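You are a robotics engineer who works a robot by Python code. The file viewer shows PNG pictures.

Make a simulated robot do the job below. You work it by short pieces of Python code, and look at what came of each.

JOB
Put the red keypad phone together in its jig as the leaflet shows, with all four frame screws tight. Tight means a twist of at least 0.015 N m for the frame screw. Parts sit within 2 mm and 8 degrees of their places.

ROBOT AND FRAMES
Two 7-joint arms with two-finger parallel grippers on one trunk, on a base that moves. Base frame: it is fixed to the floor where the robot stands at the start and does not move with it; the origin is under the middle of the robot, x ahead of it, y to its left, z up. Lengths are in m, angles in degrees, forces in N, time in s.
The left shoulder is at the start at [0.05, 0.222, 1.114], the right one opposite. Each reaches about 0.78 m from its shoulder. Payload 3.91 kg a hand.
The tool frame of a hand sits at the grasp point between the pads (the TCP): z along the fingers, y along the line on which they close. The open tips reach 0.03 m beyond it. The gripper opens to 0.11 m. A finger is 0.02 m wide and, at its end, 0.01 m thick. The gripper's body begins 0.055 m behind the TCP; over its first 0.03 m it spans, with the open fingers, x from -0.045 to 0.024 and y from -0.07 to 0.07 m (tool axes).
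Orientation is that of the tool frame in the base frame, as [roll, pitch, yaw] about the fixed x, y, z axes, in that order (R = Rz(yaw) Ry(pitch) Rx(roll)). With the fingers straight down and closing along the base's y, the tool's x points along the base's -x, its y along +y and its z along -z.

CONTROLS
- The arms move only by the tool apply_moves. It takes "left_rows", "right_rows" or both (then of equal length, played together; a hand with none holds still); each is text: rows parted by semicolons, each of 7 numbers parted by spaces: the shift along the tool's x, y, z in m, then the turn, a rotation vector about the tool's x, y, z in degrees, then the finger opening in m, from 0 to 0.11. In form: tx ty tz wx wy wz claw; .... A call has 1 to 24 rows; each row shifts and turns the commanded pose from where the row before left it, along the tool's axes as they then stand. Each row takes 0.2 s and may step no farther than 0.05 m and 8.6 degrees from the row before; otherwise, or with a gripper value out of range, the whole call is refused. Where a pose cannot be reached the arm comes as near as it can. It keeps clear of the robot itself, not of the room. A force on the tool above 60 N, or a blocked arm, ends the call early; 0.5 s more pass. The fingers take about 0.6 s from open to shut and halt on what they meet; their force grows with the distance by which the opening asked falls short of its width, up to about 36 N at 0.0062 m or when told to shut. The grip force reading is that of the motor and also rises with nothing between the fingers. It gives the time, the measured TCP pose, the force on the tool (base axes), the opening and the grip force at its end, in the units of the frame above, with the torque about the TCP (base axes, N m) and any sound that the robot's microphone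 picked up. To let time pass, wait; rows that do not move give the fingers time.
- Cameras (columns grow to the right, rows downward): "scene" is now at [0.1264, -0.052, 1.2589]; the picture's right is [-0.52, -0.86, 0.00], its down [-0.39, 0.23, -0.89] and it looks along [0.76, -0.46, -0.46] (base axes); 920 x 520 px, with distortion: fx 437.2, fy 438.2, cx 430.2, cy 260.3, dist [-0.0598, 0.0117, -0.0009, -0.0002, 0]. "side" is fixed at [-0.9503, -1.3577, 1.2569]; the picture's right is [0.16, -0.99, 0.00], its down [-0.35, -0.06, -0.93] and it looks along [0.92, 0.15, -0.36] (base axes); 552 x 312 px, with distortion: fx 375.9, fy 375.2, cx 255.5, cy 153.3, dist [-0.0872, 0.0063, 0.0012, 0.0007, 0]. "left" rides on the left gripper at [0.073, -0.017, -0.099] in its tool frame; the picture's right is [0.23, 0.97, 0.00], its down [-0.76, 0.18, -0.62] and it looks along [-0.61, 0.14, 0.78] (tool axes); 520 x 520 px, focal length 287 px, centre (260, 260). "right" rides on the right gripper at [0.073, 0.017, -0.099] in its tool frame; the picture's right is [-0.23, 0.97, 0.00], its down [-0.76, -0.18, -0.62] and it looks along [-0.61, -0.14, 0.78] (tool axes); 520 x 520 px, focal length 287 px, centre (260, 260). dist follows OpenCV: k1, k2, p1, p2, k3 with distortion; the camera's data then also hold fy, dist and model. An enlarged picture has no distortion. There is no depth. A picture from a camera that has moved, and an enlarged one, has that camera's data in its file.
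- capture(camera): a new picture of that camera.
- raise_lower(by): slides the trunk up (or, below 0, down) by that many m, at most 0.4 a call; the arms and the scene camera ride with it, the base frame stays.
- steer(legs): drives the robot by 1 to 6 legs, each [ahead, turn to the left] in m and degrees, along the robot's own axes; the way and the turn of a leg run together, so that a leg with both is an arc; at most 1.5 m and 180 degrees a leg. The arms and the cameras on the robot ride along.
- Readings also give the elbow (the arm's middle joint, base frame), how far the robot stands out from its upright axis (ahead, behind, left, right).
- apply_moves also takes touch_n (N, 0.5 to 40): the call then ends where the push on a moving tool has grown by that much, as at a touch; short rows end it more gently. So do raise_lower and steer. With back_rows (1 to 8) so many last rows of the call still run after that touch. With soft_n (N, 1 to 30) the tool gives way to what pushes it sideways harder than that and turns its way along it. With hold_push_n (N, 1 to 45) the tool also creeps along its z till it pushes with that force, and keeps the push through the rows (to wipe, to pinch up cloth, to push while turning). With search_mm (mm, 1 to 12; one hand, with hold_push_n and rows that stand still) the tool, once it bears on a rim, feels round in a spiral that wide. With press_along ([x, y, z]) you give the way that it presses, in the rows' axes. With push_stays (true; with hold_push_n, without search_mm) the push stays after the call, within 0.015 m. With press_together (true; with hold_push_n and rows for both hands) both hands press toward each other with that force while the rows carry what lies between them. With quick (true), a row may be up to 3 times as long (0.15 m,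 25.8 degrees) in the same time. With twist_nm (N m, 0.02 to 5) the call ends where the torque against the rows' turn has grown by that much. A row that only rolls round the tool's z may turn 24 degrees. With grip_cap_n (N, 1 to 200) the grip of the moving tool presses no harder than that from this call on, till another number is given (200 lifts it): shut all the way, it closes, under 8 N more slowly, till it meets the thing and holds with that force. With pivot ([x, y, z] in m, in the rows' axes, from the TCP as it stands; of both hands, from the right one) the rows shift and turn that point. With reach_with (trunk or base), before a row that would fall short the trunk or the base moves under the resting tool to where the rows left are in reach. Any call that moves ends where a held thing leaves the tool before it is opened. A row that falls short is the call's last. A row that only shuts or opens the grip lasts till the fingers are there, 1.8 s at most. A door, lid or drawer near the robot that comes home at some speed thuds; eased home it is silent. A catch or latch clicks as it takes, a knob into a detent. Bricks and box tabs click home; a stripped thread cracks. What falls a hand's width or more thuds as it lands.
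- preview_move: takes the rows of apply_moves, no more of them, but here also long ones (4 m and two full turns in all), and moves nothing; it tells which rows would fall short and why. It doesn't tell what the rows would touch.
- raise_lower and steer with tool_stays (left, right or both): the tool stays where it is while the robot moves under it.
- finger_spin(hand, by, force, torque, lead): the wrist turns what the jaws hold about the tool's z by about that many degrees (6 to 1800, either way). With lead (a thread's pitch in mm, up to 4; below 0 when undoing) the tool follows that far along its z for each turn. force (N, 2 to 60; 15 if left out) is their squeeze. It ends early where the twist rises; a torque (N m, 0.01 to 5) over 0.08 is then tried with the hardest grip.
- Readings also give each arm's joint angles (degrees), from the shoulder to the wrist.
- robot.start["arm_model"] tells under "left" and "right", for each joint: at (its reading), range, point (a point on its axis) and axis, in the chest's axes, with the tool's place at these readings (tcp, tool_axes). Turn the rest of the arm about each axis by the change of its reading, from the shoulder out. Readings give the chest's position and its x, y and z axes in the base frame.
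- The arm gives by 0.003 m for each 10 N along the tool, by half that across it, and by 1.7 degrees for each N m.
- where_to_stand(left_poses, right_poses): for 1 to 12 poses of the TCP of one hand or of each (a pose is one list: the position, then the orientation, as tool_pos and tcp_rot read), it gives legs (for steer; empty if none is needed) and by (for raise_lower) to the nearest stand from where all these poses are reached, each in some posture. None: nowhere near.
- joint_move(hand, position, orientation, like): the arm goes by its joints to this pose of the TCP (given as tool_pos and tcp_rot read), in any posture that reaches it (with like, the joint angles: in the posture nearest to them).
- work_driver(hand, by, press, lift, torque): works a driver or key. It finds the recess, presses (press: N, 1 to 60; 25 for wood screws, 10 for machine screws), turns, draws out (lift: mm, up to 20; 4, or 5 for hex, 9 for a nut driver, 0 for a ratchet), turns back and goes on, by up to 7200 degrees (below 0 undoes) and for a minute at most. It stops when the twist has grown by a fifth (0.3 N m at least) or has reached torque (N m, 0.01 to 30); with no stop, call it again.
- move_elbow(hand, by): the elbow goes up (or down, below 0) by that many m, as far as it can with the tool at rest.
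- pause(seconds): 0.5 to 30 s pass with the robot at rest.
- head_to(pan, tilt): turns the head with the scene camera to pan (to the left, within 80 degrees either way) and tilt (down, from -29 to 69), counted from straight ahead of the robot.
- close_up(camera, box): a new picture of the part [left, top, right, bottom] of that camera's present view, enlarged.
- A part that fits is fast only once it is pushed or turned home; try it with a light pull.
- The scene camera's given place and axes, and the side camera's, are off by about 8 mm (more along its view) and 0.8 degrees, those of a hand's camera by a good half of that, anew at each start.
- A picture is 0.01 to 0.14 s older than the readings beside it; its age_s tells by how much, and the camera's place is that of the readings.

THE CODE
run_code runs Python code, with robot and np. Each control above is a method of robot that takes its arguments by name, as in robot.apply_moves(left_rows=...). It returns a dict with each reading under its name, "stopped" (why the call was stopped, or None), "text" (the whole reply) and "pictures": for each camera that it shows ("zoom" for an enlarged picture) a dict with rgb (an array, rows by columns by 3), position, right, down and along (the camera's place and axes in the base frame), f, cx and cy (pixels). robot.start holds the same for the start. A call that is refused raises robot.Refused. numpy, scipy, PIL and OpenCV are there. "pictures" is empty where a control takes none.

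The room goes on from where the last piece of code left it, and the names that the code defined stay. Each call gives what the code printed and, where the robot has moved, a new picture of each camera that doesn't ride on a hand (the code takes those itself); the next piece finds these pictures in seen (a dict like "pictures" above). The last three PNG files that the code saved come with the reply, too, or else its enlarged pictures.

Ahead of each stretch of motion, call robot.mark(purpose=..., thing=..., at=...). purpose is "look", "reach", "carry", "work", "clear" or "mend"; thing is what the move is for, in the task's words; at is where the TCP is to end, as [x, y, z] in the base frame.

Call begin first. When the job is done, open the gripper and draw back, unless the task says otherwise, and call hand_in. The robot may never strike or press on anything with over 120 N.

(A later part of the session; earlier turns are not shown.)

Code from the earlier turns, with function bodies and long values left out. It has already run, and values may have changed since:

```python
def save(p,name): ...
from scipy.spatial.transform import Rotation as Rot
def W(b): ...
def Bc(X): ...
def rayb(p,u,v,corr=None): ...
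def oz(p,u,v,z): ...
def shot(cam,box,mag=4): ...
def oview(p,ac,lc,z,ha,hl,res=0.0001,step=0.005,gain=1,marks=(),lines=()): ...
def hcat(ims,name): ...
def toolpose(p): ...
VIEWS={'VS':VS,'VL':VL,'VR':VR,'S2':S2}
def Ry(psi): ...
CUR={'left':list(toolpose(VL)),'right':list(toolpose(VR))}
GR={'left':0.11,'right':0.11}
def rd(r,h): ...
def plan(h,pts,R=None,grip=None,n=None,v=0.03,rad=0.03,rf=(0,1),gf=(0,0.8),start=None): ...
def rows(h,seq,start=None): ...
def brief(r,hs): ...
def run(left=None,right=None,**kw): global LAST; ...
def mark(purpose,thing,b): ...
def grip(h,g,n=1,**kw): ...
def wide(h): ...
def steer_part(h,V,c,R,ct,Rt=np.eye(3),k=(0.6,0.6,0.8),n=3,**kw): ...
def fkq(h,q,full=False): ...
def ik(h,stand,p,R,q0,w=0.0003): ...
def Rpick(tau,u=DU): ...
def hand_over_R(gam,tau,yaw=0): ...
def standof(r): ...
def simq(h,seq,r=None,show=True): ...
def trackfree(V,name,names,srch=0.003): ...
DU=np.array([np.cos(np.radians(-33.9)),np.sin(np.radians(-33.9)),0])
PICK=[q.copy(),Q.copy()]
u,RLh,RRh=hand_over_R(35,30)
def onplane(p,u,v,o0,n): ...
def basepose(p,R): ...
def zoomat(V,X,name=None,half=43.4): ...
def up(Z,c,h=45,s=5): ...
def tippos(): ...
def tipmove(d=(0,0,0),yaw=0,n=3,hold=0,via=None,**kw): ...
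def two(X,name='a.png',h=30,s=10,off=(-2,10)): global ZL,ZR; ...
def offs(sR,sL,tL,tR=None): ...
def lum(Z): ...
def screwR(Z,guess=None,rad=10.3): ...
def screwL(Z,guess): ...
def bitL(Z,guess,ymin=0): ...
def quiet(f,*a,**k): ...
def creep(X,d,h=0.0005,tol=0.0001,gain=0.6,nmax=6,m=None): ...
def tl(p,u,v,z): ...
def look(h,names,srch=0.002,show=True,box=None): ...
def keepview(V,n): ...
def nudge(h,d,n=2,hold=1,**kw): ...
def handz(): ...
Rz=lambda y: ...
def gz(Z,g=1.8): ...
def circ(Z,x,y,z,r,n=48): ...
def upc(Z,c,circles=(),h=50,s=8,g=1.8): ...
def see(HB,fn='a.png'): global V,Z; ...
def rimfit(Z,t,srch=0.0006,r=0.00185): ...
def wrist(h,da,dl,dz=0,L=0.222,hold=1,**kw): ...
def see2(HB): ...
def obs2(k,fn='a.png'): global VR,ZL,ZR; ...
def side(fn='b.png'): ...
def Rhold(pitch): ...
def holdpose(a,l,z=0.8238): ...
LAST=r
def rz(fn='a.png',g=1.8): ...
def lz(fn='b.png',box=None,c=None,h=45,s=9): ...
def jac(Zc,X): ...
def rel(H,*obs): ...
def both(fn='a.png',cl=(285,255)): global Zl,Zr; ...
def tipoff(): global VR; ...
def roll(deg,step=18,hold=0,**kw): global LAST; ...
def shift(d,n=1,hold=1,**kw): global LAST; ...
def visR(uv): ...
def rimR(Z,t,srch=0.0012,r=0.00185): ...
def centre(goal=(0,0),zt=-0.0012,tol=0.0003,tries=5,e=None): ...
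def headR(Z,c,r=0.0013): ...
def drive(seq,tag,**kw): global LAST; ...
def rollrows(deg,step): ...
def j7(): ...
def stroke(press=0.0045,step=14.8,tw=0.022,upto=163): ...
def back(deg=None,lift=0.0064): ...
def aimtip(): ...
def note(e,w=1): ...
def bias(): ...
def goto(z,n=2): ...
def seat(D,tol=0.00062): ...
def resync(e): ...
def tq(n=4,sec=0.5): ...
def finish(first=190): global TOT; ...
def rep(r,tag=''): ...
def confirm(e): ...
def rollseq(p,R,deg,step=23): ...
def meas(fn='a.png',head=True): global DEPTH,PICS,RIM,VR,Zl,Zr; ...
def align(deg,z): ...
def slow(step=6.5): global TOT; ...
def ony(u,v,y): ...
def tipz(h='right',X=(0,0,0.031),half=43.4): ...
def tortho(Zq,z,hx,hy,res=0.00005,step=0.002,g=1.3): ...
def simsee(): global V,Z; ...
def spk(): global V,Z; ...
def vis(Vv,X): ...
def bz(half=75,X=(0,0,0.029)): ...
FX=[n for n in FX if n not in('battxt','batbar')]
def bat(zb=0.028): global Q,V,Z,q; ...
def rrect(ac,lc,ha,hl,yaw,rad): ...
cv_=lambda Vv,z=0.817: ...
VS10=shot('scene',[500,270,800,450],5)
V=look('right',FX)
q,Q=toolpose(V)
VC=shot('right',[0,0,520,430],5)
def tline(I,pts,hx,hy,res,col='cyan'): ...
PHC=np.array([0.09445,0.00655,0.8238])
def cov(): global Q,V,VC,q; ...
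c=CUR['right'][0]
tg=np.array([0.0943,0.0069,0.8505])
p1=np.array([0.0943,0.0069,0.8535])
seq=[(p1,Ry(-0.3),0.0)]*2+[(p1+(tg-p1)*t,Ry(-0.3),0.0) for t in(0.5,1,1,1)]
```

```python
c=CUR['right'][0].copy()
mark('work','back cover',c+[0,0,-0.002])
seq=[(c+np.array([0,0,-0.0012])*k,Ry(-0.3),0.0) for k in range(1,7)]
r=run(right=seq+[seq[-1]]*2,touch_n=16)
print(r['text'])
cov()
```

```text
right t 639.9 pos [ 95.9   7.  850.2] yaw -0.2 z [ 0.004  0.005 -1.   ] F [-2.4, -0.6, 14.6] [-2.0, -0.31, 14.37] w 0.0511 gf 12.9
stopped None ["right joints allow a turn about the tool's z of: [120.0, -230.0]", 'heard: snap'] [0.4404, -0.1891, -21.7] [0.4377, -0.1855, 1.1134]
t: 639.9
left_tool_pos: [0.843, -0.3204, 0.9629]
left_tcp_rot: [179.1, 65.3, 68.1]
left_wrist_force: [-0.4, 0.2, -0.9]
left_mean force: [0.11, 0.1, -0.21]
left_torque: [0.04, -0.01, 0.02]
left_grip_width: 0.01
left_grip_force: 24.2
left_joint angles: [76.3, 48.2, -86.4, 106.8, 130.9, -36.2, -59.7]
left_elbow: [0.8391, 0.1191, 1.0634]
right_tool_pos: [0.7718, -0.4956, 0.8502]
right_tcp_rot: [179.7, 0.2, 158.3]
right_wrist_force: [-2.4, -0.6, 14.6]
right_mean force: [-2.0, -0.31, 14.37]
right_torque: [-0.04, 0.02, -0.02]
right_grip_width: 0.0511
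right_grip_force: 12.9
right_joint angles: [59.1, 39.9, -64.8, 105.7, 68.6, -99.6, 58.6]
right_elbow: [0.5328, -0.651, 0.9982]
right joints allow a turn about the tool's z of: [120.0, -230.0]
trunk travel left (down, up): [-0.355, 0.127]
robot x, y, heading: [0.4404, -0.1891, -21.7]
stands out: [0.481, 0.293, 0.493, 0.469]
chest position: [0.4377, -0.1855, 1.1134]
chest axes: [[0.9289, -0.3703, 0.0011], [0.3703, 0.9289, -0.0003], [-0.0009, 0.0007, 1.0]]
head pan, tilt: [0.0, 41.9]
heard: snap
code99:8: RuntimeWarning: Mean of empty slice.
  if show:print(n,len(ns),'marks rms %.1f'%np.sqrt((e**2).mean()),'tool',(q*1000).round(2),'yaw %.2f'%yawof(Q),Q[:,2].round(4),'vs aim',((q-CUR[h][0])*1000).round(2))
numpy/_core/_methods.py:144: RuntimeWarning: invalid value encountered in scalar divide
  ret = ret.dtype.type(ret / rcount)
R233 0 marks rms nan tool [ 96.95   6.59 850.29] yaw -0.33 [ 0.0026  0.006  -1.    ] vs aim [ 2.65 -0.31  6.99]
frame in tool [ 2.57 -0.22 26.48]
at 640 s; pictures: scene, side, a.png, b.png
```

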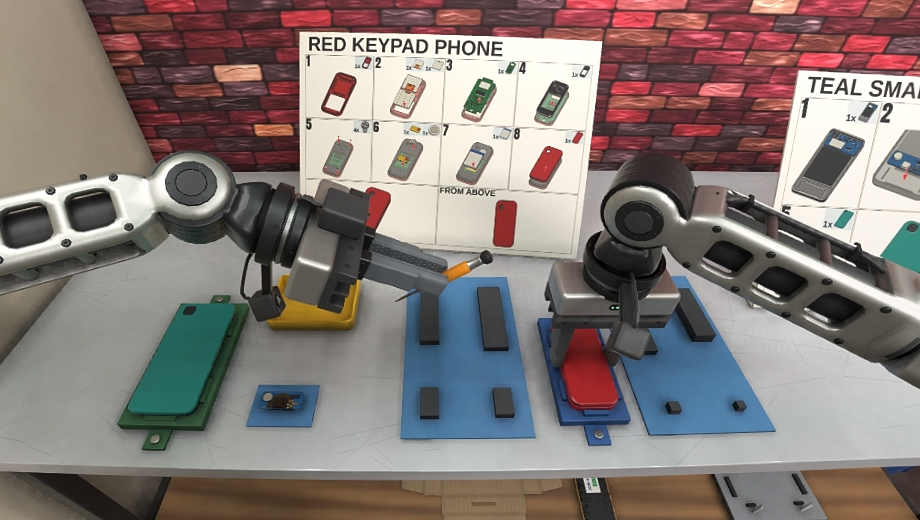

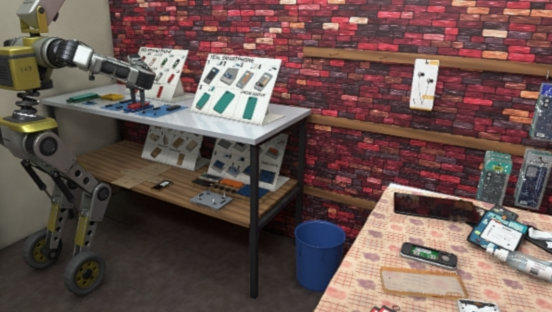

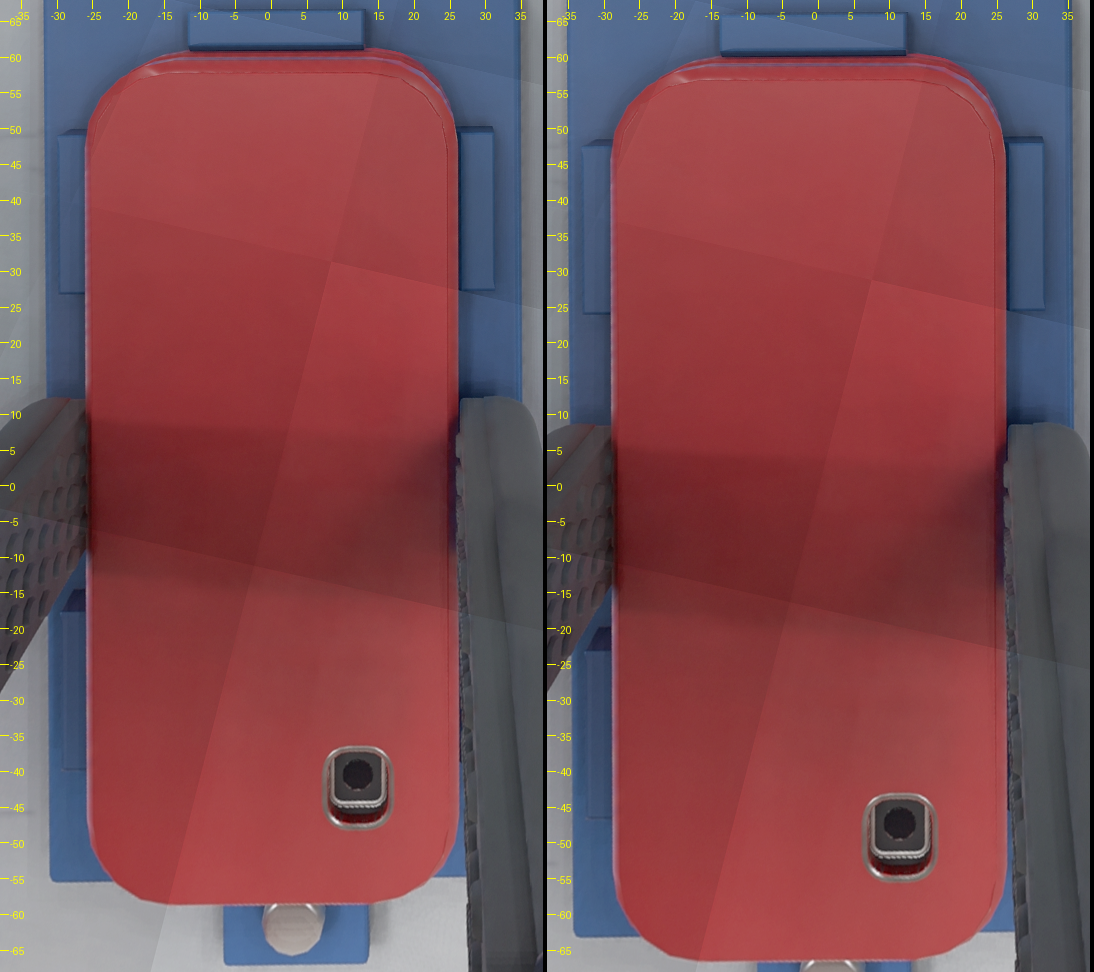

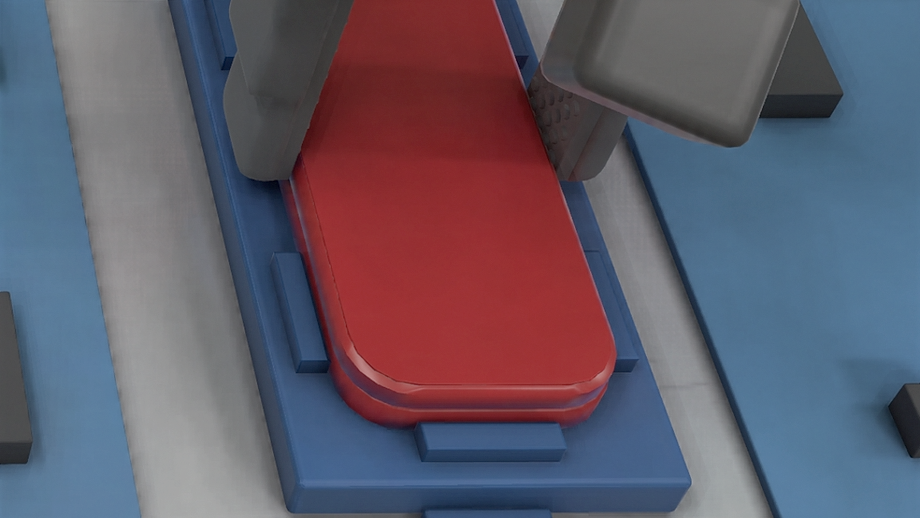

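```python
tg=np.array([0.06,-0.03,0.96])
mark('clear','back cover',tg)
R_=Ry(-0.3);p0=np.array([0.0943,0.0069,0.8500])
seq=[(np.array([0.0943,0.0069,0.847]),R_,0.0),(p0,R_,0.0),(p0,R_,0.068)]
GR['right']=0.068
seq+=plan('right',[(0.0943,0.0069,0.90),tg],grip=0.068,v=0.02,rad=0.03,start=(p0,R_))
print(np.array([np.r_[s[0],s[2]] for s in seq]).round(4))
r=run(right=seq+[seq[-1]])
V=look('right',FX)
VC=shot('right',[0,0,520,430],5);VC['e']=V['e']
ol=[rrect(0.09445,0.00655,0.0575,0.0243,-0.04,0.0105)]
VS11=shot('scene',[500,270,800,450],5);VS11['e']=VS10['e'].copy()
trackfree(VS11,'VS11',FX,srch=0.004)
hcat([oview(VC,0.0946,0.0066,0.825,0.07,0.04,res=0.00016,step=0.01,gain=1.3,lines=ol),oview(VS11,0.0946,0.0066,0.825,0.07,0.04,res=0.00016,step=0.01,gain=1.3,lines=ol)],'a.png')
z1=robot.close_up(camera='scene',box=[490,310,690,425])['pictures']['zoom'];save(gz(z1,1.3),'b.png')
```

```text
[[ 0.0943  0.0069  0.847   0.    ]
 [ 0.0943  0.0069  0.85    0.    ]
 [ 0.0943  0.0069  0.85    0.068 ]
 [ 0.0943  0.0069  0.8606  0.068 ]
 [ 0.0943  0.0069  0.8756  0.068 ]
 [ 0.0925  0.0049  0.8934  0.068 ]
 [ 0.087  -0.0009  0.911   0.068 ]
 [ 0.0791 -0.0095  0.9266  0.068 ]
 [ 0.0712 -0.0179  0.9404  0.068 ]
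 [ 0.0646 -0.025   0.9519  0.068 ]
 [ 0.06   -0.03    0.96    0.068 ]]
right t 642.8 pos [ 61.2 -29.6 961.1] yaw -0.2 z [-0.003  0.007 -1.   ] F [-0.6, -0.4, 0.0]  w 0.0682 gf 0.1
stopped None ["right joints allow a turn about the tool's z of: [110.0, -230.0]"] [0.4404, -0.1891, -21.7] [0.4397, -0.1853, 1.1145]
R234 10 marks rms 0.8 tool [ 61.19 -30.17 959.07] yaw -0.20 [-0.0039  0.0066 -1.    ] vs aim [ 1.19 -0.17 -0.93]
VS11 12 rms 0.54 [] e [-0.01 -0.02  0.01] [0.1 0.3 0.1]
FG [0.01   0.0008]
['mL_fr', 'mR_fl', 'jBL', 'jBR', 'tBL', 'tBR', 'mL_br', 'mR_bl', 'mR_fr', 'mR_br', 'tFL', 'tFR']
at 643 s; pictures: scene, side, a.png, b.png
```

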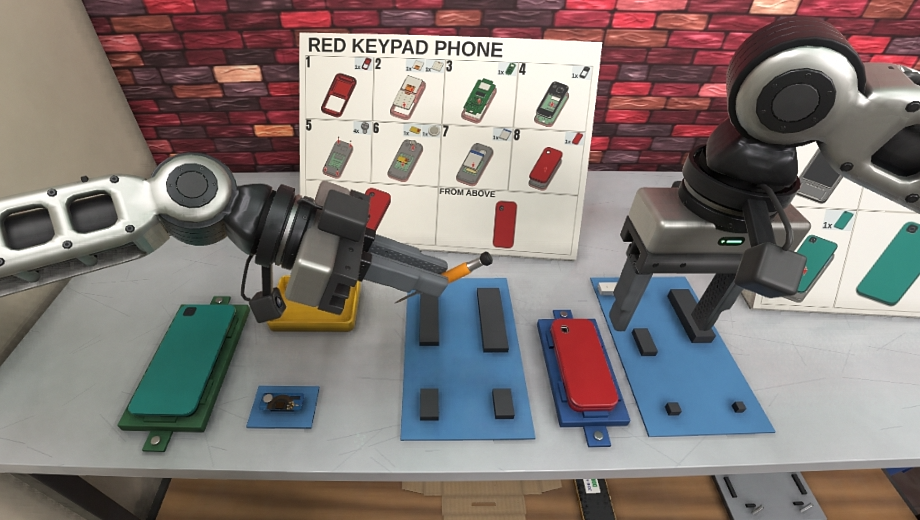

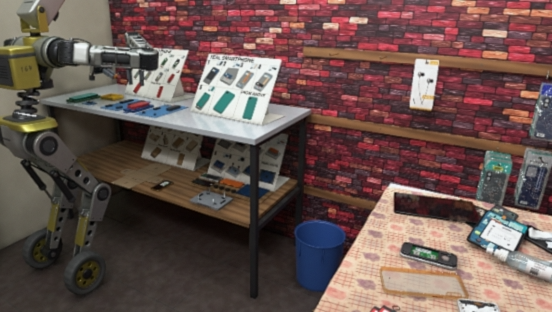

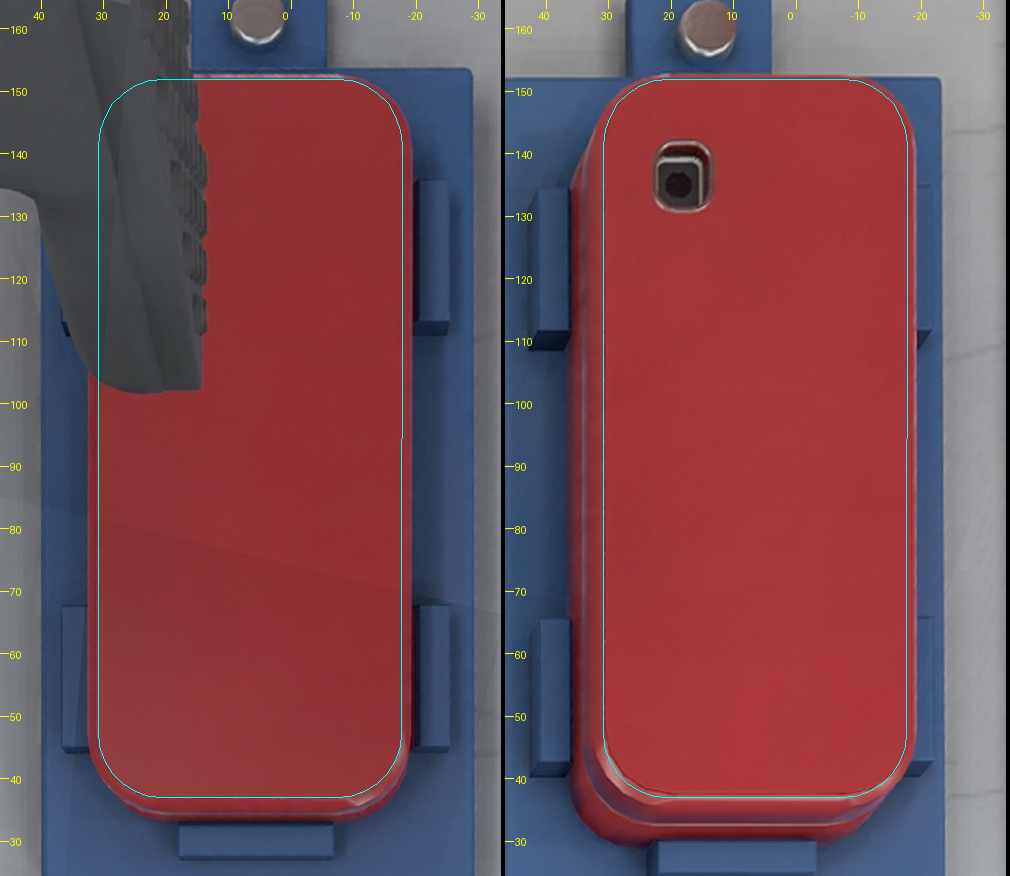

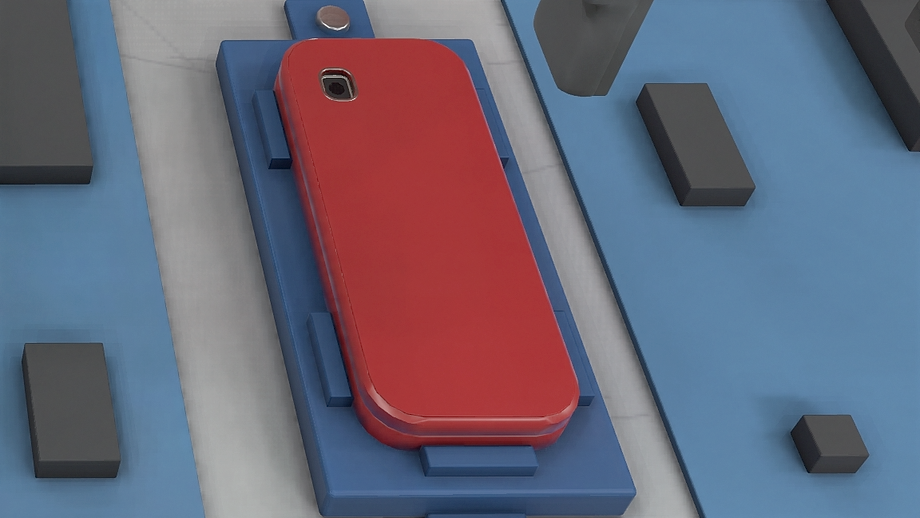

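```python
VLx=wide('left');VLx['e']=np.zeros(6)
z2=zoomat(VLx,np.array([0.0946,0.03,0.818]),half=62);save(gz(z2,1.3),'a.png')
print(PICK,DU)
print(CUR['left'],RLh)
```

```text
[array([0.4331, 0.4808, 0.8302]), array([[-0.7173,  0.5562,  0.4197],
       [ 0.4809,  0.8311, -0.2793],
       [-0.5041,  0.0015, -0.8636]])] [ 0.83   -0.5577  0.    ]
[array([0.1  , 0.195, 0.96 ]), array([[-0.0003,  1.    ,  0.0012],
       [ 0.4247,  0.0012, -0.9054],
       [-0.9054,  0.0002, -0.4247]])] [[ 0.      1.      0.    ]
 [ 0.4226  0.     -0.9063]
 [-0.9063  0.     -0.4226]]
at 643 s; pictures: a.png
```

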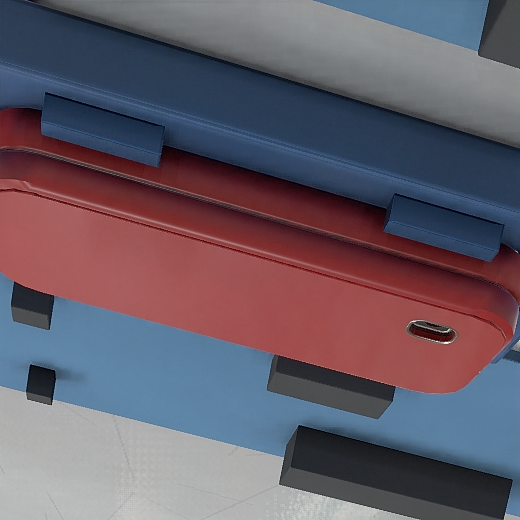

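```python
S0=standof(LAST);print(np.round(S0,3))
Rt=Rot.from_euler('z',-35,degrees=True).as_matrix();cb=Bc(np.r_[LAST['robot x, y, heading'][:2],0]);print(cb)
turn=lambda p:cb+Rt@(np.array(p)-cb)
pL=turn(CUR['left'][0]);RL_=Rt@CUR['left'][1];print(pL)
S1=(*turn(S0[:3]),S0[3]-35)
Rp=PICK[1];Rp=Rot.from_matrix(Rp).as_matrix()
above=PICK[0]+np.array([0,0,0.03])
seq=plan('left',[(0.21,0.30,0.97),(0.31,0.48,0.94),above],R=Rp,start=(pL,RL_),n=24,rad=0.1,rf=(0.0,0.9))
q=np.array(LAST['left_joint angles'])
for p,R,g in seq:
    q,e,P=ik('left',S1,p,R,q,w=0.0003);print(p.round(3),round(e,4),q.round(0),'elbow',P[3].round(3),'wrist',P[5].round(3))
print(np.degrees(Rot.from_matrix(RL_.T@Rp).magnitude()))
print([ (j['range']) for j in robot.start['arm_model']['left']['joints']] if 'joints' in robot.start['arm_model']['left'] else robot.start['arm_model']['left'])
hcat([oview(VIEWS[n],0.40,0.46,0.80,0.16,0.2,res=0.0006,step=0.05,gain=1.3) for n in('VS','VS2')],'a.png')
```

```text
[-0.327  0.174  1.114 -0.218]
[-0.3247  0.1709  0.    ]
[ 0.037 -0.053  0.96 ]
[ 0.045 -0.038  0.96 ] 0.0 [ 77.  51. -87. 109. 130. -36. -58.] elbow [0.132 0.393 1.069] wrist [0.138 0.106 1.043]
[ 0.054 -0.019  0.961] 0.0 [ 78.  55. -88. 111. 130. -35. -56.] elbow [0.127 0.414 1.075] wrist [0.14  0.127 1.046]
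[0.064 0.002 0.962] 0.0 [ 78.  60. -89. 114. 129. -35. -53.] elbow [0.12  0.437 1.082] wrist [0.143 0.151 1.05 ]
[0.076 0.026 0.962] 0.0 [ 79.  65. -89. 117. 128. -35. -51.] elbow [0.11  0.461 1.088] wrist [0.146 0.177 1.054]
[0.089 0.052 0.963] 0.0 [ 80.  71. -90. 119. 127. -36. -49.] elbow [0.096 0.486 1.095] wrist [0.149 0.205 1.059]
[0.102 0.081 0.964] 0.0 [ 81.  77. -90. 121. 126. -37. -47.] elbow [0.079 0.511 1.101] wrist [0.152 0.234 1.065]
[0.117 0.11  0.965] 0.0 [ 81.  83. -90. 122. 126. -38. -45.] elbow [0.06  0.534 1.106] wrist [0.155 0.264 1.07 ]
[0.132 0.142 0.966] 0.0 [ 82.  88. -90. 122. 125. -40. -43.] elbow [0.038 0.554 1.111] wrist [0.159 0.294 1.076]
[0.148 0.174 0.966] 0.0 [ 82.  94. -89. 122. 125. -43. -42.] elbow [0.017 0.571 1.115] wrist [0.163 0.324 1.082]
[0.165 0.208 0.967] 0.0 [ 82.  99. -88. 121. 124. -45. -41.] elbow [-0.004  0.584  1.118] wrist [0.167 0.354 1.089]
[0.181 0.241 0.968] 0.0 [ 82. 103. -88. 119. 124. -48. -40.] elbow [-0.022  0.594  1.121] wrist [0.172 0.382 1.095]
[0.199 0.275 0.967] 0.0 [ 82. 106. -87. 116. 123. -50. -39.] elbow [-0.037  0.601  1.124] wrist [0.178 0.41  1.099]
[0.216 0.309 0.965] 0.0 [ 82. 108. -86. 113. 122. -52. -38.] elbow [-0.048  0.605  1.127] wrist [0.185 0.436 1.103]
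[0.234 0.342 0.962] 0.0 [ 81. 110. -86. 109. 121. -53. -37.] elbow [-0.055  0.608  1.129] wrist [0.193 0.461 1.104]
[0.251 0.375 0.957] 0.0 [ 80. 110. -85. 105. 119. -54. -37.] elbow [-0.058  0.609  1.131] wrist [0.201 0.484 1.104]
[0.269 0.406 0.952] 0.0 [ 79. 110. -85. 100. 118. -55. -36.] elbow [-0.057  0.608  1.132] wrist [0.211 0.505 1.103]
[0.289 0.434 0.945] 0.0 [ 78. 109. -85.  94. 116. -55. -35.] elbow [-0.051  0.606  1.132] wrist [0.224 0.523 1.1  ]
[0.311 0.456 0.935] 0.0 [ 77. 106. -86.  88. 114. -54. -34.] elbow [-0.038  0.601  1.13 ] wrist [0.241 0.535 1.093]
[0.335 0.472 0.922] 0.0 [ 76. 102. -86.  82. 112. -53. -32.] elbow [-0.02   0.593  1.126] wrist [0.26  0.54  1.083]
[0.359 0.479 0.908] 0.0 [ 75.  98. -87.  76. 110. -52. -29.] elbow [0.    0.582 1.121] wrist [0.281 0.538 1.071]
[0.382 0.48  0.894] 0.0 [ 75.  93. -87.  69. 110. -51. -29.] elbow [0.021 0.568 1.114] wrist [0.302 0.534 1.058]
[0.402 0.481 0.881] 0.0 [ 74.  88. -88.  61. 113. -51. -34.] elbow [0.04  0.552 1.106] wrist [0.322 0.534 1.045]
[0.419 0.481 0.869] 0.0 [ 72.  83. -88.  53. 116. -51. -38.] elbow [0.058 0.535 1.098] wrist [0.339 0.534 1.034]
[0.433 0.481 0.86 ] 0.0 [ 71.  78. -87.  45. 119. -52. -42.] elbow [0.073 0.518 1.09 ] wrist [0.353 0.534 1.024]
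96.1456632051125
{'at': [134.93, 1.61, -110.04, 95.29, 135.38, -73.18, 78.39], 'range': [[-66.0, 170.0], [-23.0, 147.0], [-147.0, 147.0], [2.0, 144.0], [-164.0, 164.0], [-115.0, 115.0], [-172.0, 172.0]], 'point': [[0.05, 0.1578, 0.0], [0.05, 0.2222, 0.0], [0.1132, 0.2248, 0.063], [0.2658, 0.2118, 0.2056], [0.2983, 0.1242, 0.1927], [0.3364, -0.0594, 0.1363], [0.3364, -0.0594, 0.0813]], 'axis': [[0.0, -1.0, 0.0], [-0.7063, 0.0, 0.7079], [-0.7077, -0.0281, -0.706], [0.6567, 0.3426, -0.6719], [-0.1944, 0.9377, 0.2881], [-0.9792, -0.2027, -0.001], [-0.0012, 0.0011, 1.0]], 'slides': [False, False, False, False, False, False, False], 'tcp': [0.3366, -0.0596, -0.0537], 'tool_axes': [[-1.0, -0.0014, -0.0012], [-0.0014, 1.0, -0.0011], [0.0012, -0.0011, -1.0]]}
at 643 s; pictures: a.png
```

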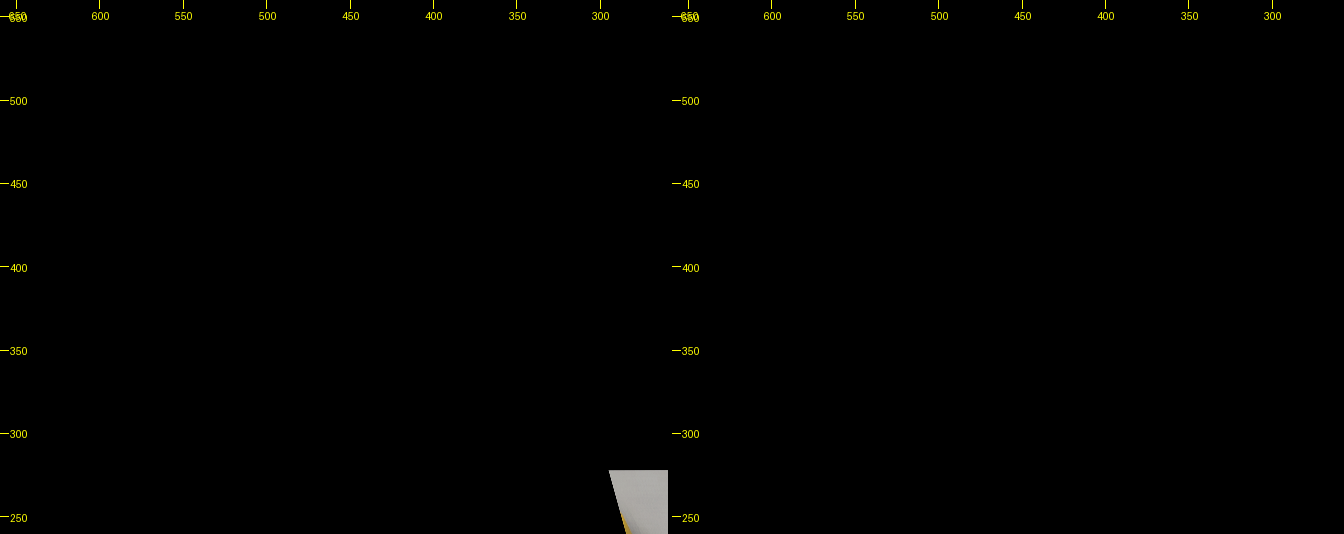

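```python
Sx=shot('scene',[230,10,640,290],2);Sx['e']=VS11['e'].copy()
def frompx(u,v):
    # undistort raw scene pixel -> pixel in Sx
    x,y=(u-430.2)/437.2,(v-260.3)/438.2;xu,yu=x,y
    for _ in range(8):
        r2=xu*xu+yu*yu;s=1-0.0598*r2+0.0117*r2*r2;xu,yu=x/s,y/s
    return Sx['cx']+Sx['f']*xu,Sx['cy']+Sx['f']*yu
br=oz(Sx,*frompx(578,260),0.7985);bm=oz(Sx,*frompx(440,251),0.7985);print(br,bm)
for nm,px in(('TL',(300,33)),('TR',(602,42)),('ML',(301,180))):
    o,d=rayb(Sx,*frompx(*px));print(nm,[ (o+d*(a-o[0])/d[0]).round(3) for a in(0.36,0.40,0.44,0.48)])
for p,R,g in seq[10::2]:print(p.round(3),'cap',(p+R@np.array([-0.042,0,0.053])).round(3),'cam',(p+R@np.array([0.073,-0.017,-0.099])).round(3),'body',[(p+R@np.array([-0.045,s*0.07,-0.055])).round(3) for s in(-1,1)])
save(Sx,'a.png')
```

```text
[ 0.2863 -0.0411  0.7985] [0.3071 0.1647 0.7985]
TL [array([0.36 , 0.331, 1.094]), array([0.4  , 0.342, 1.083]), array([0.44 , 0.354, 1.072]), array([0.48 , 0.365, 1.061])]
TR [array([ 0.36 , -0.026,  1.083]), array([ 0.4  , -0.041,  1.072]), array([ 0.44 , -0.055,  1.06 ]), array([ 0.48 , -0.07 ,  1.049])]
ML [array([0.36 , 0.37 , 0.892]), array([0.4  , 0.383, 0.866]), array([0.44 , 0.397, 0.841]), array([0.48 , 0.411, 0.815])]
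[0.181 0.241 0.968] cap [0.193 0.175 0.963] cam [0.144 0.359 0.983] body [array([0.12 , 0.241, 1.046]), array([0.257, 0.266, 1.029])]
[0.216 0.309 0.965] cap [0.239 0.246 0.955] cam [0.159 0.417 0.989] body [array([0.158, 0.292, 1.044]), array([0.287, 0.342, 1.027])]
[0.251 0.375 0.957] cap [0.285 0.318 0.943] cam [0.177 0.469 0.99 ] body [array([0.198, 0.341, 1.035]), array([0.317, 0.415, 1.021])]
[0.289 0.434 0.945] cap [0.331 0.384 0.926] cam [0.201 0.512 0.985] body [array([0.243, 0.387, 1.02 ]), array([0.348, 0.479, 1.011])]
[0.335 0.472 0.922] cap [0.384 0.431 0.9  ] cam [0.237 0.533 0.968] body [array([0.298, 0.414, 0.995]), array([0.388, 0.522, 0.991])]
[0.382 0.48  0.894] cap [0.434 0.445 0.869] cam [0.278 0.529 0.942] body [array([0.352, 0.416, 0.964]), array([0.43 , 0.532, 0.964])]
[0.419 0.481 0.869] cap [0.471 0.446 0.845] cam [0.315 0.529 0.918] body [array([0.389, 0.416, 0.94 ]), array([0.467, 0.533, 0.94 ])]
at 643 s; pictures: a.png
```

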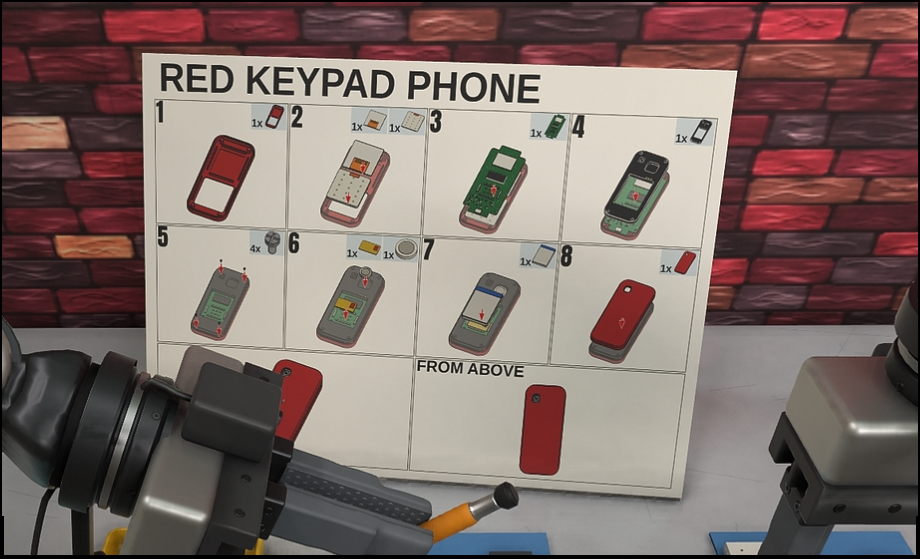

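```python
mark('carry','screwdriver',pL)
h0=LAST['robot x, y, heading']
r=robot.steer(legs=[[0,-35]]);LAST=r
brief(r,['left','right'])
h1=r['robot x, y, heading'];Rt=Rot.from_euler('z',h1[2]-h0[2],degrees=True).as_matrix()
c0_=Bc(np.r_[h0[:2],0]);c1_=Bc(np.r_[h1[:2],0])
for h in('left','right'):
    CUR[h]=[c1_+Rt@(CUR[h][0]-c0_),Rt@CUR[h][1]];p,R=rd(r,h);print(h,CUR[h][0].round(4),(p-CUR[h][0]).round(4),np.degrees(Rot.from_matrix(R.T@CUR[h][1]).magnitude()))
print(np.round(standof(r),3))
```

```text
left t 645.0 pos [ 35.6 -53.7 963.7] yaw -124.8 z [-0.517 -0.747 -0.418] F [0.6, 0.2, -0.7]  w 0.01 gf 24.2
right t 645.0 pos [-126.1 -217.4  960.5] yaw -35.2 z [ 0.     0.006 -1.   ] F [0.9, 0.2, 0.7]  w 0.0682 gf 0.2
stopped None [] [0.4367, -0.1837, -56.9] [0.4397, -0.1853, 1.1145]
left [ 0.0308 -0.0506  0.96  ] [ 0.0048 -0.0031  0.0037] 0.6208887210228183
right [-0.1315 -0.2114  0.96  ] [ 0.0054 -0.006   0.0005] 0.4574384262113423
[ -0.327   0.174   1.114 -35.418]
at 645 s; pictures: scene, side
```

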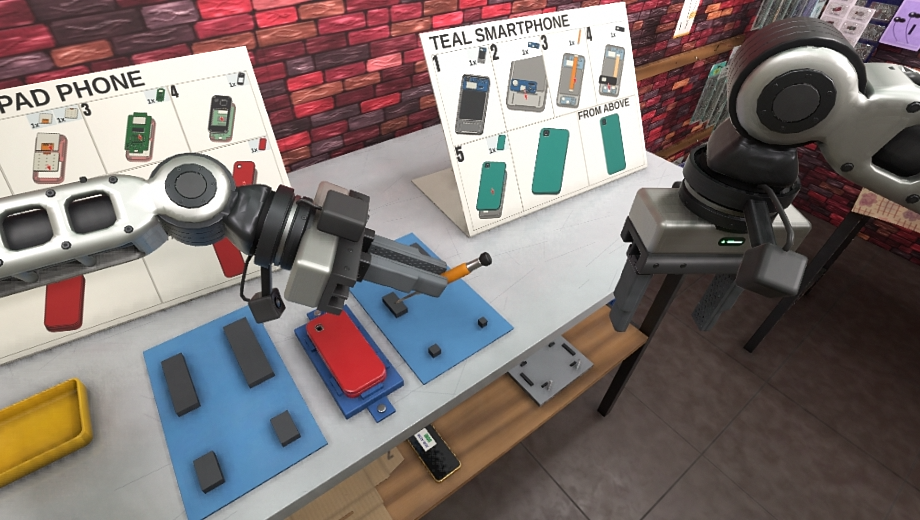

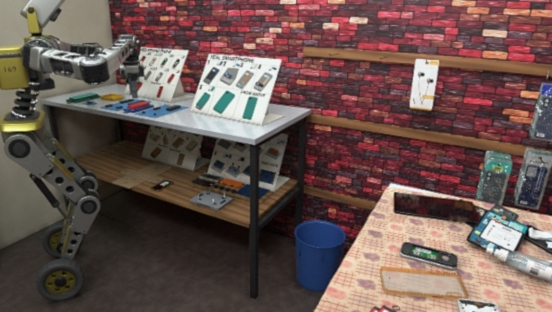

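```python
ch=np.r_[standof(r)[:2],0]
CUR['left']=[ch+Rt@(np.array([0.1,0.195,0.96])-ch),CUR['left'][1]]
CUR['right']=[ch+Rt@(np.array([0.06,-0.03,0.96])-ch),CUR['right'][1]]
print((rd(r,'left')[0]-CUR['left'][0]).round(4))
above=PICK[0]+np.array([0,0,0.03])
seq=plan('left',[(0.21,0.30,0.97),(0.295,0.485,0.935),above],R=Rp,n=24,rad=0.07,rf=(0.0,0.9))
print(max(np.linalg.norm(a[0]-b[0]) for a,b in zip(seq,seq[1:])))
o=simq('left',seq);print(max(x[2][3][1] for x in o))
pv=robot.preview_move(left_rows=rows('left',seq));print(pv['text'])
if 'every row is in reach' in pv['text']:
    mark('carry','screwdriver',above)
    r=run(left=seq)
    print('elbow',Bc(np.array(r['left_elbow'])).round(3))
    c_=robot.capture(camera='left')['pictures']['left'];save(gz(c_,1.2),'a.png')
```

```text
[0.0016 0.0011 0.0037]
0.038740012659095296
0.0 [ 77.  51. -87. 109. 130. -36. -58.] elbow [0.13  0.391 1.069] wrist [0.135 0.104 1.043]
0.0 [ 78.  60. -89. 114. 129. -35. -54.] elbow [0.118 0.436 1.082] wrist [0.141 0.149 1.05 ]
0.0 [ 80.  71. -90. 119. 127. -36. -49.] elbow [0.094 0.486 1.095] wrist [0.148 0.204 1.059]
0.0 [ 81.  83. -90. 121. 126. -39. -46.] elbow [0.057 0.533 1.106] wrist [0.155 0.264 1.07 ]
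0.0 [ 82.  94. -89. 121. 126. -43. -43.] elbow [0.014 0.57  1.115] wrist [0.163 0.326 1.083]
0.0 [ 82. 103. -87. 118. 125. -49. -41.] elbow [-0.025  0.593  1.122] wrist [0.173 0.385 1.095]
0.0 [ 81. 109. -86. 112. 123. -52. -40.] elbow [-0.052  0.605  1.128] wrist [0.185 0.441 1.103]
0.0 [ 80. 111. -86. 104. 121. -54. -39.] elbow [-0.064  0.609  1.132] wrist [0.198 0.492 1.101]
0.0 [ 78. 111. -86.  94. 118. -54. -38.] elbow [-0.062  0.608  1.134] wrist [0.215 0.535 1.096]
0.0 [ 76. 104. -87.  82. 114. -52. -34.] elbow [-0.027  0.594  1.128] wrist [0.254 0.548 1.077]
0.0 [ 74.  93. -88.  69. 111. -50. -30.] elbow [0.018 0.568 1.114] wrist [0.298 0.536 1.054]
0.0 [ 72.  83. -88.  52. 117. -51. -39.] elbow [0.057 0.533 1.098] wrist [0.338 0.534 1.033]
0.0 [ 71.  78. -87.  44. 119. -52. -43.] elbow [0.073 0.514 1.089] wrist [0.353 0.534 1.024]
0.6093639106726155
every row is in reach
left t 650.2 pos [429.5 483.1 857. ] yaw -33.5 z [ 0.418 -0.286 -0.862] F [-0.2, -0.2, 1.0]  w 0.01 gf 24.2
stopped None ["left joints allow a turn about the tool's z of: [130.0, -220.0]"] [0.4367, -0.1837, -57.0] [0.4381, -0.1867, 1.1158]
elbow [0.07  0.515 1.087]
at 650 s; pictures: scene, side, a.png
```

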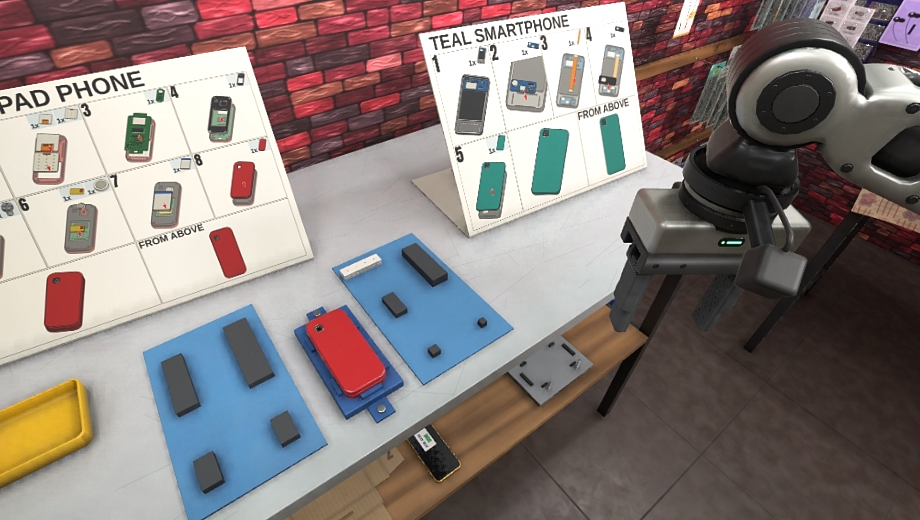

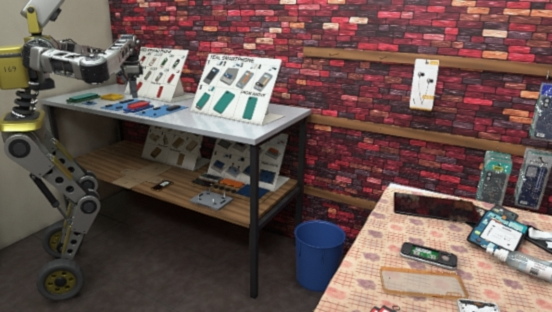

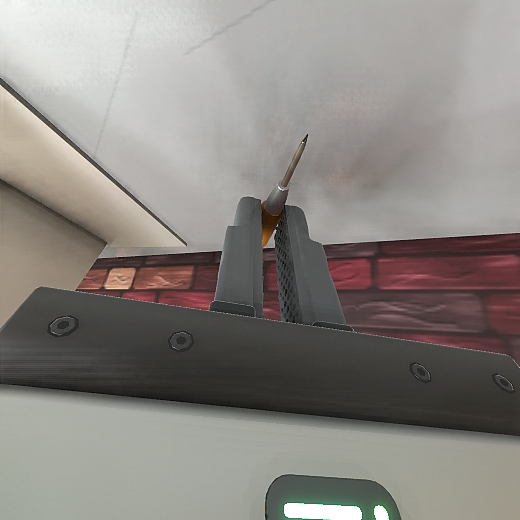

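```python
tg=PICK[0]+np.array([0.003,-0.002,-0.001])
mark('carry','screwdriver',PICK[0])
seq=plan('left',[tg],n=6)
Rc=CUR['left'][1].copy()
r=run(left=seq+[seq[-1]],touch_n=3)
c_=robot.capture(camera='left')['pictures']['left'];save(gz(c_,1.2),'a.png')
Zq=tipz('left',(0.02,0,0.02),80);save(gz(Zq,1.2),'b.png')
p,R=rd(r,'left');print('tip',(p+R@np.array([0.0505,0,-0.001])).round(4),'mid',(p+R@np.array([0.0011,0,0.0284])).round(4),'finger corner',(p+R@np.array([0.01,0,0.0312])).round(4))
```

```text
left t 652.2 pos [432.5 480.4 830.9] yaw -33.5 z [ 0.424 -0.29  -0.858] F [0.2, 0.3, -0.1]  w 0.01 gf 25.3
stopped stopped in row 7 (left hand): the force on the tool changed by as much as was asked; the commanded pose now lies on the row's line, as far along as the tool got ["left joints allow a turn about the tool's z of: [120.0, -220.0]", "stopped in row 7 (left hand): the force on the tool changed by as much as was asked; the commanded pose now lies on the row's line, as far along as the tool got"] [0.4367, -0.1837, -57.0] [0.438, -0.1868, 1.1158]
tip [0.3959 0.5044 0.8058] mid [0.4438 0.4726 0.806 ] finger corner [0.4386 0.476  0.799 ]
at 652 s; pictures: scene, side, a.png, b.png
```

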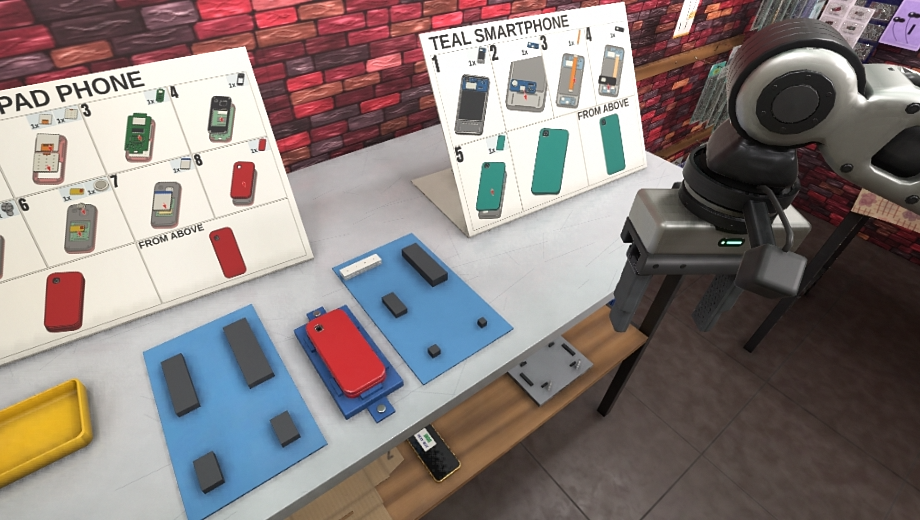

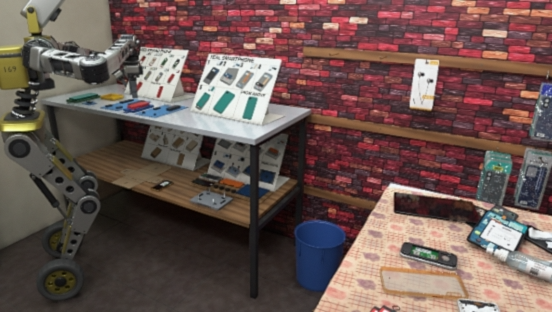

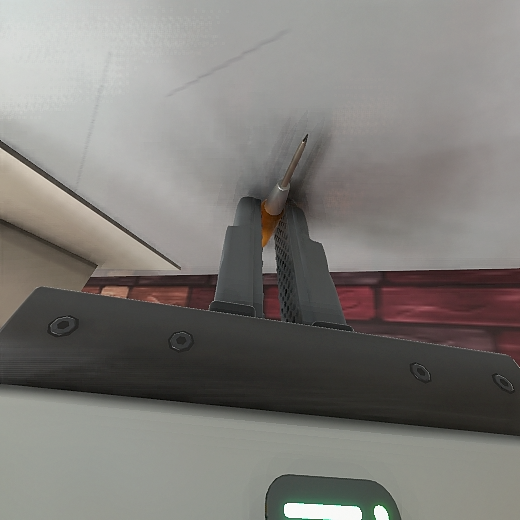

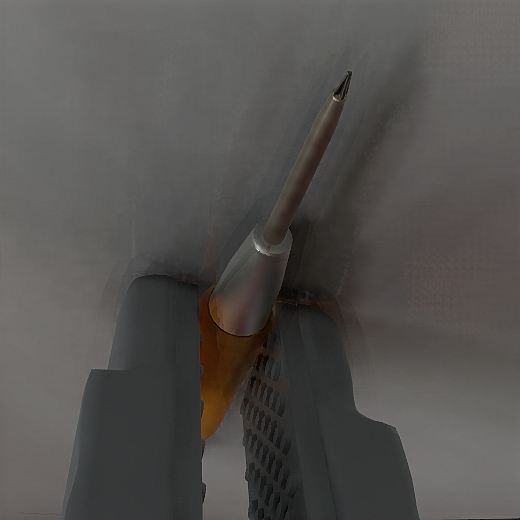

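```python
CUR['left'][1]=Rc
mark('clear','screwdriver',CUR['left'][0])
r=grip('left',0.018,n=3)
Zq=tipz('left',(0.02,0,0.02),80);save(gz(Zq,1.4),'b.png')
```

```text
left t 653.5 pos [432.5 480.5 830.9] yaw -33.5 z [ 0.424 -0.29  -0.858] F [0.0, 0.1, 0.3] [0.38, 0.01, 0.11] w 0.0182 gf 0.1
stopped None ["left joints allow a turn about the tool's z of: [120.0, -220.0]"] [0.4367, -0.1837, -57.0] [0.4381, -0.1867, 1.1158]
at 653 s; pictures: scene, side, b.png
```

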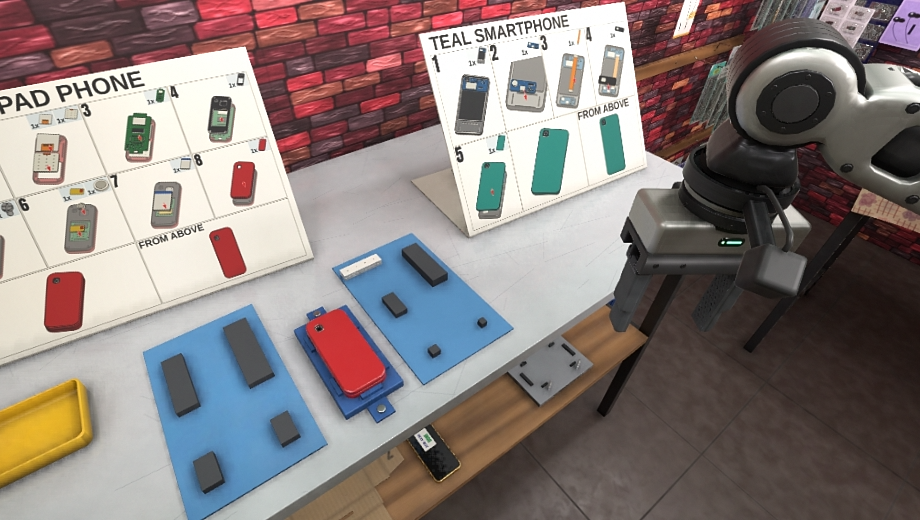

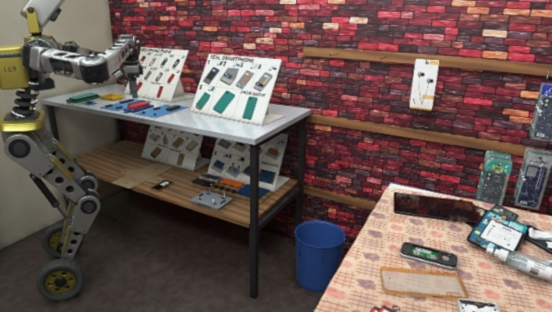

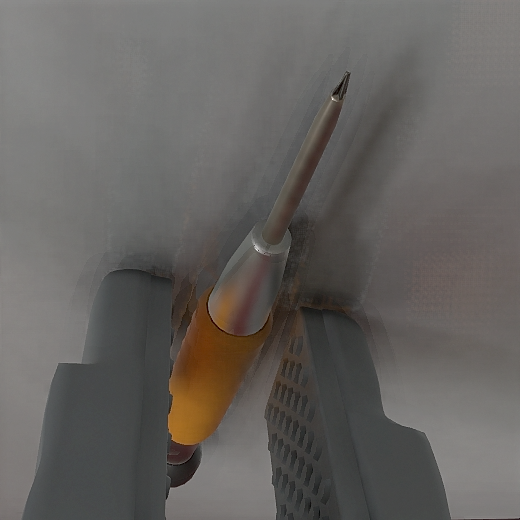

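```python
c=CUR['left'][0]
tg=np.array([0.33,0.482,0.94])
mark('clear','screwdriver',tg)
seq=plan('left',[c+np.array([-0.008,0.004,0.04]),tg],grip=0.06,v=0.022,rad=0.03,gf=(0.2,0.8))
o=simq('left',seq,show=False);print(max(x[2][3][1] for x in o))
r=run(left=seq+[seq[-1]])
c_=robot.capture(camera='left')['pictures']['left'];save(gz(c_,1.2),'a.png')
c_['e']=np.zeros(6);c_['cam']='left'
try:
    hcat([oview(c_,0.44,0.475,0.8035,0.08,0.07,res=0.0003,step=0.02,gain=1.2,marks=[(0.397,0.504),(0.397+0.107*0.83,0.504-0.107*0.5577)])],'c.png')
except Exception as e:print(e)
z1=robot.close_up(camera='scene',box=[250,295,470,420])['pictures']['zoom'];save(gz(z1,1.3),'b.png')
```

```text
0.5930326761541336
left t 655.6 pos [329.1 484.3 939.9] yaw -33.7 z [ 0.424 -0.289 -0.858] F [-0.1, -0.1, -0.6]  w 0.0604 gf 0.1
stopped None ["left joints allow a turn about the tool's z of: [150.0, -200.0]"] [0.4367, -0.1837, -57.0] [0.438, -0.1867, 1.1158]
at 656 s; pictures: scene, side, a.png, c.png, b.png
```

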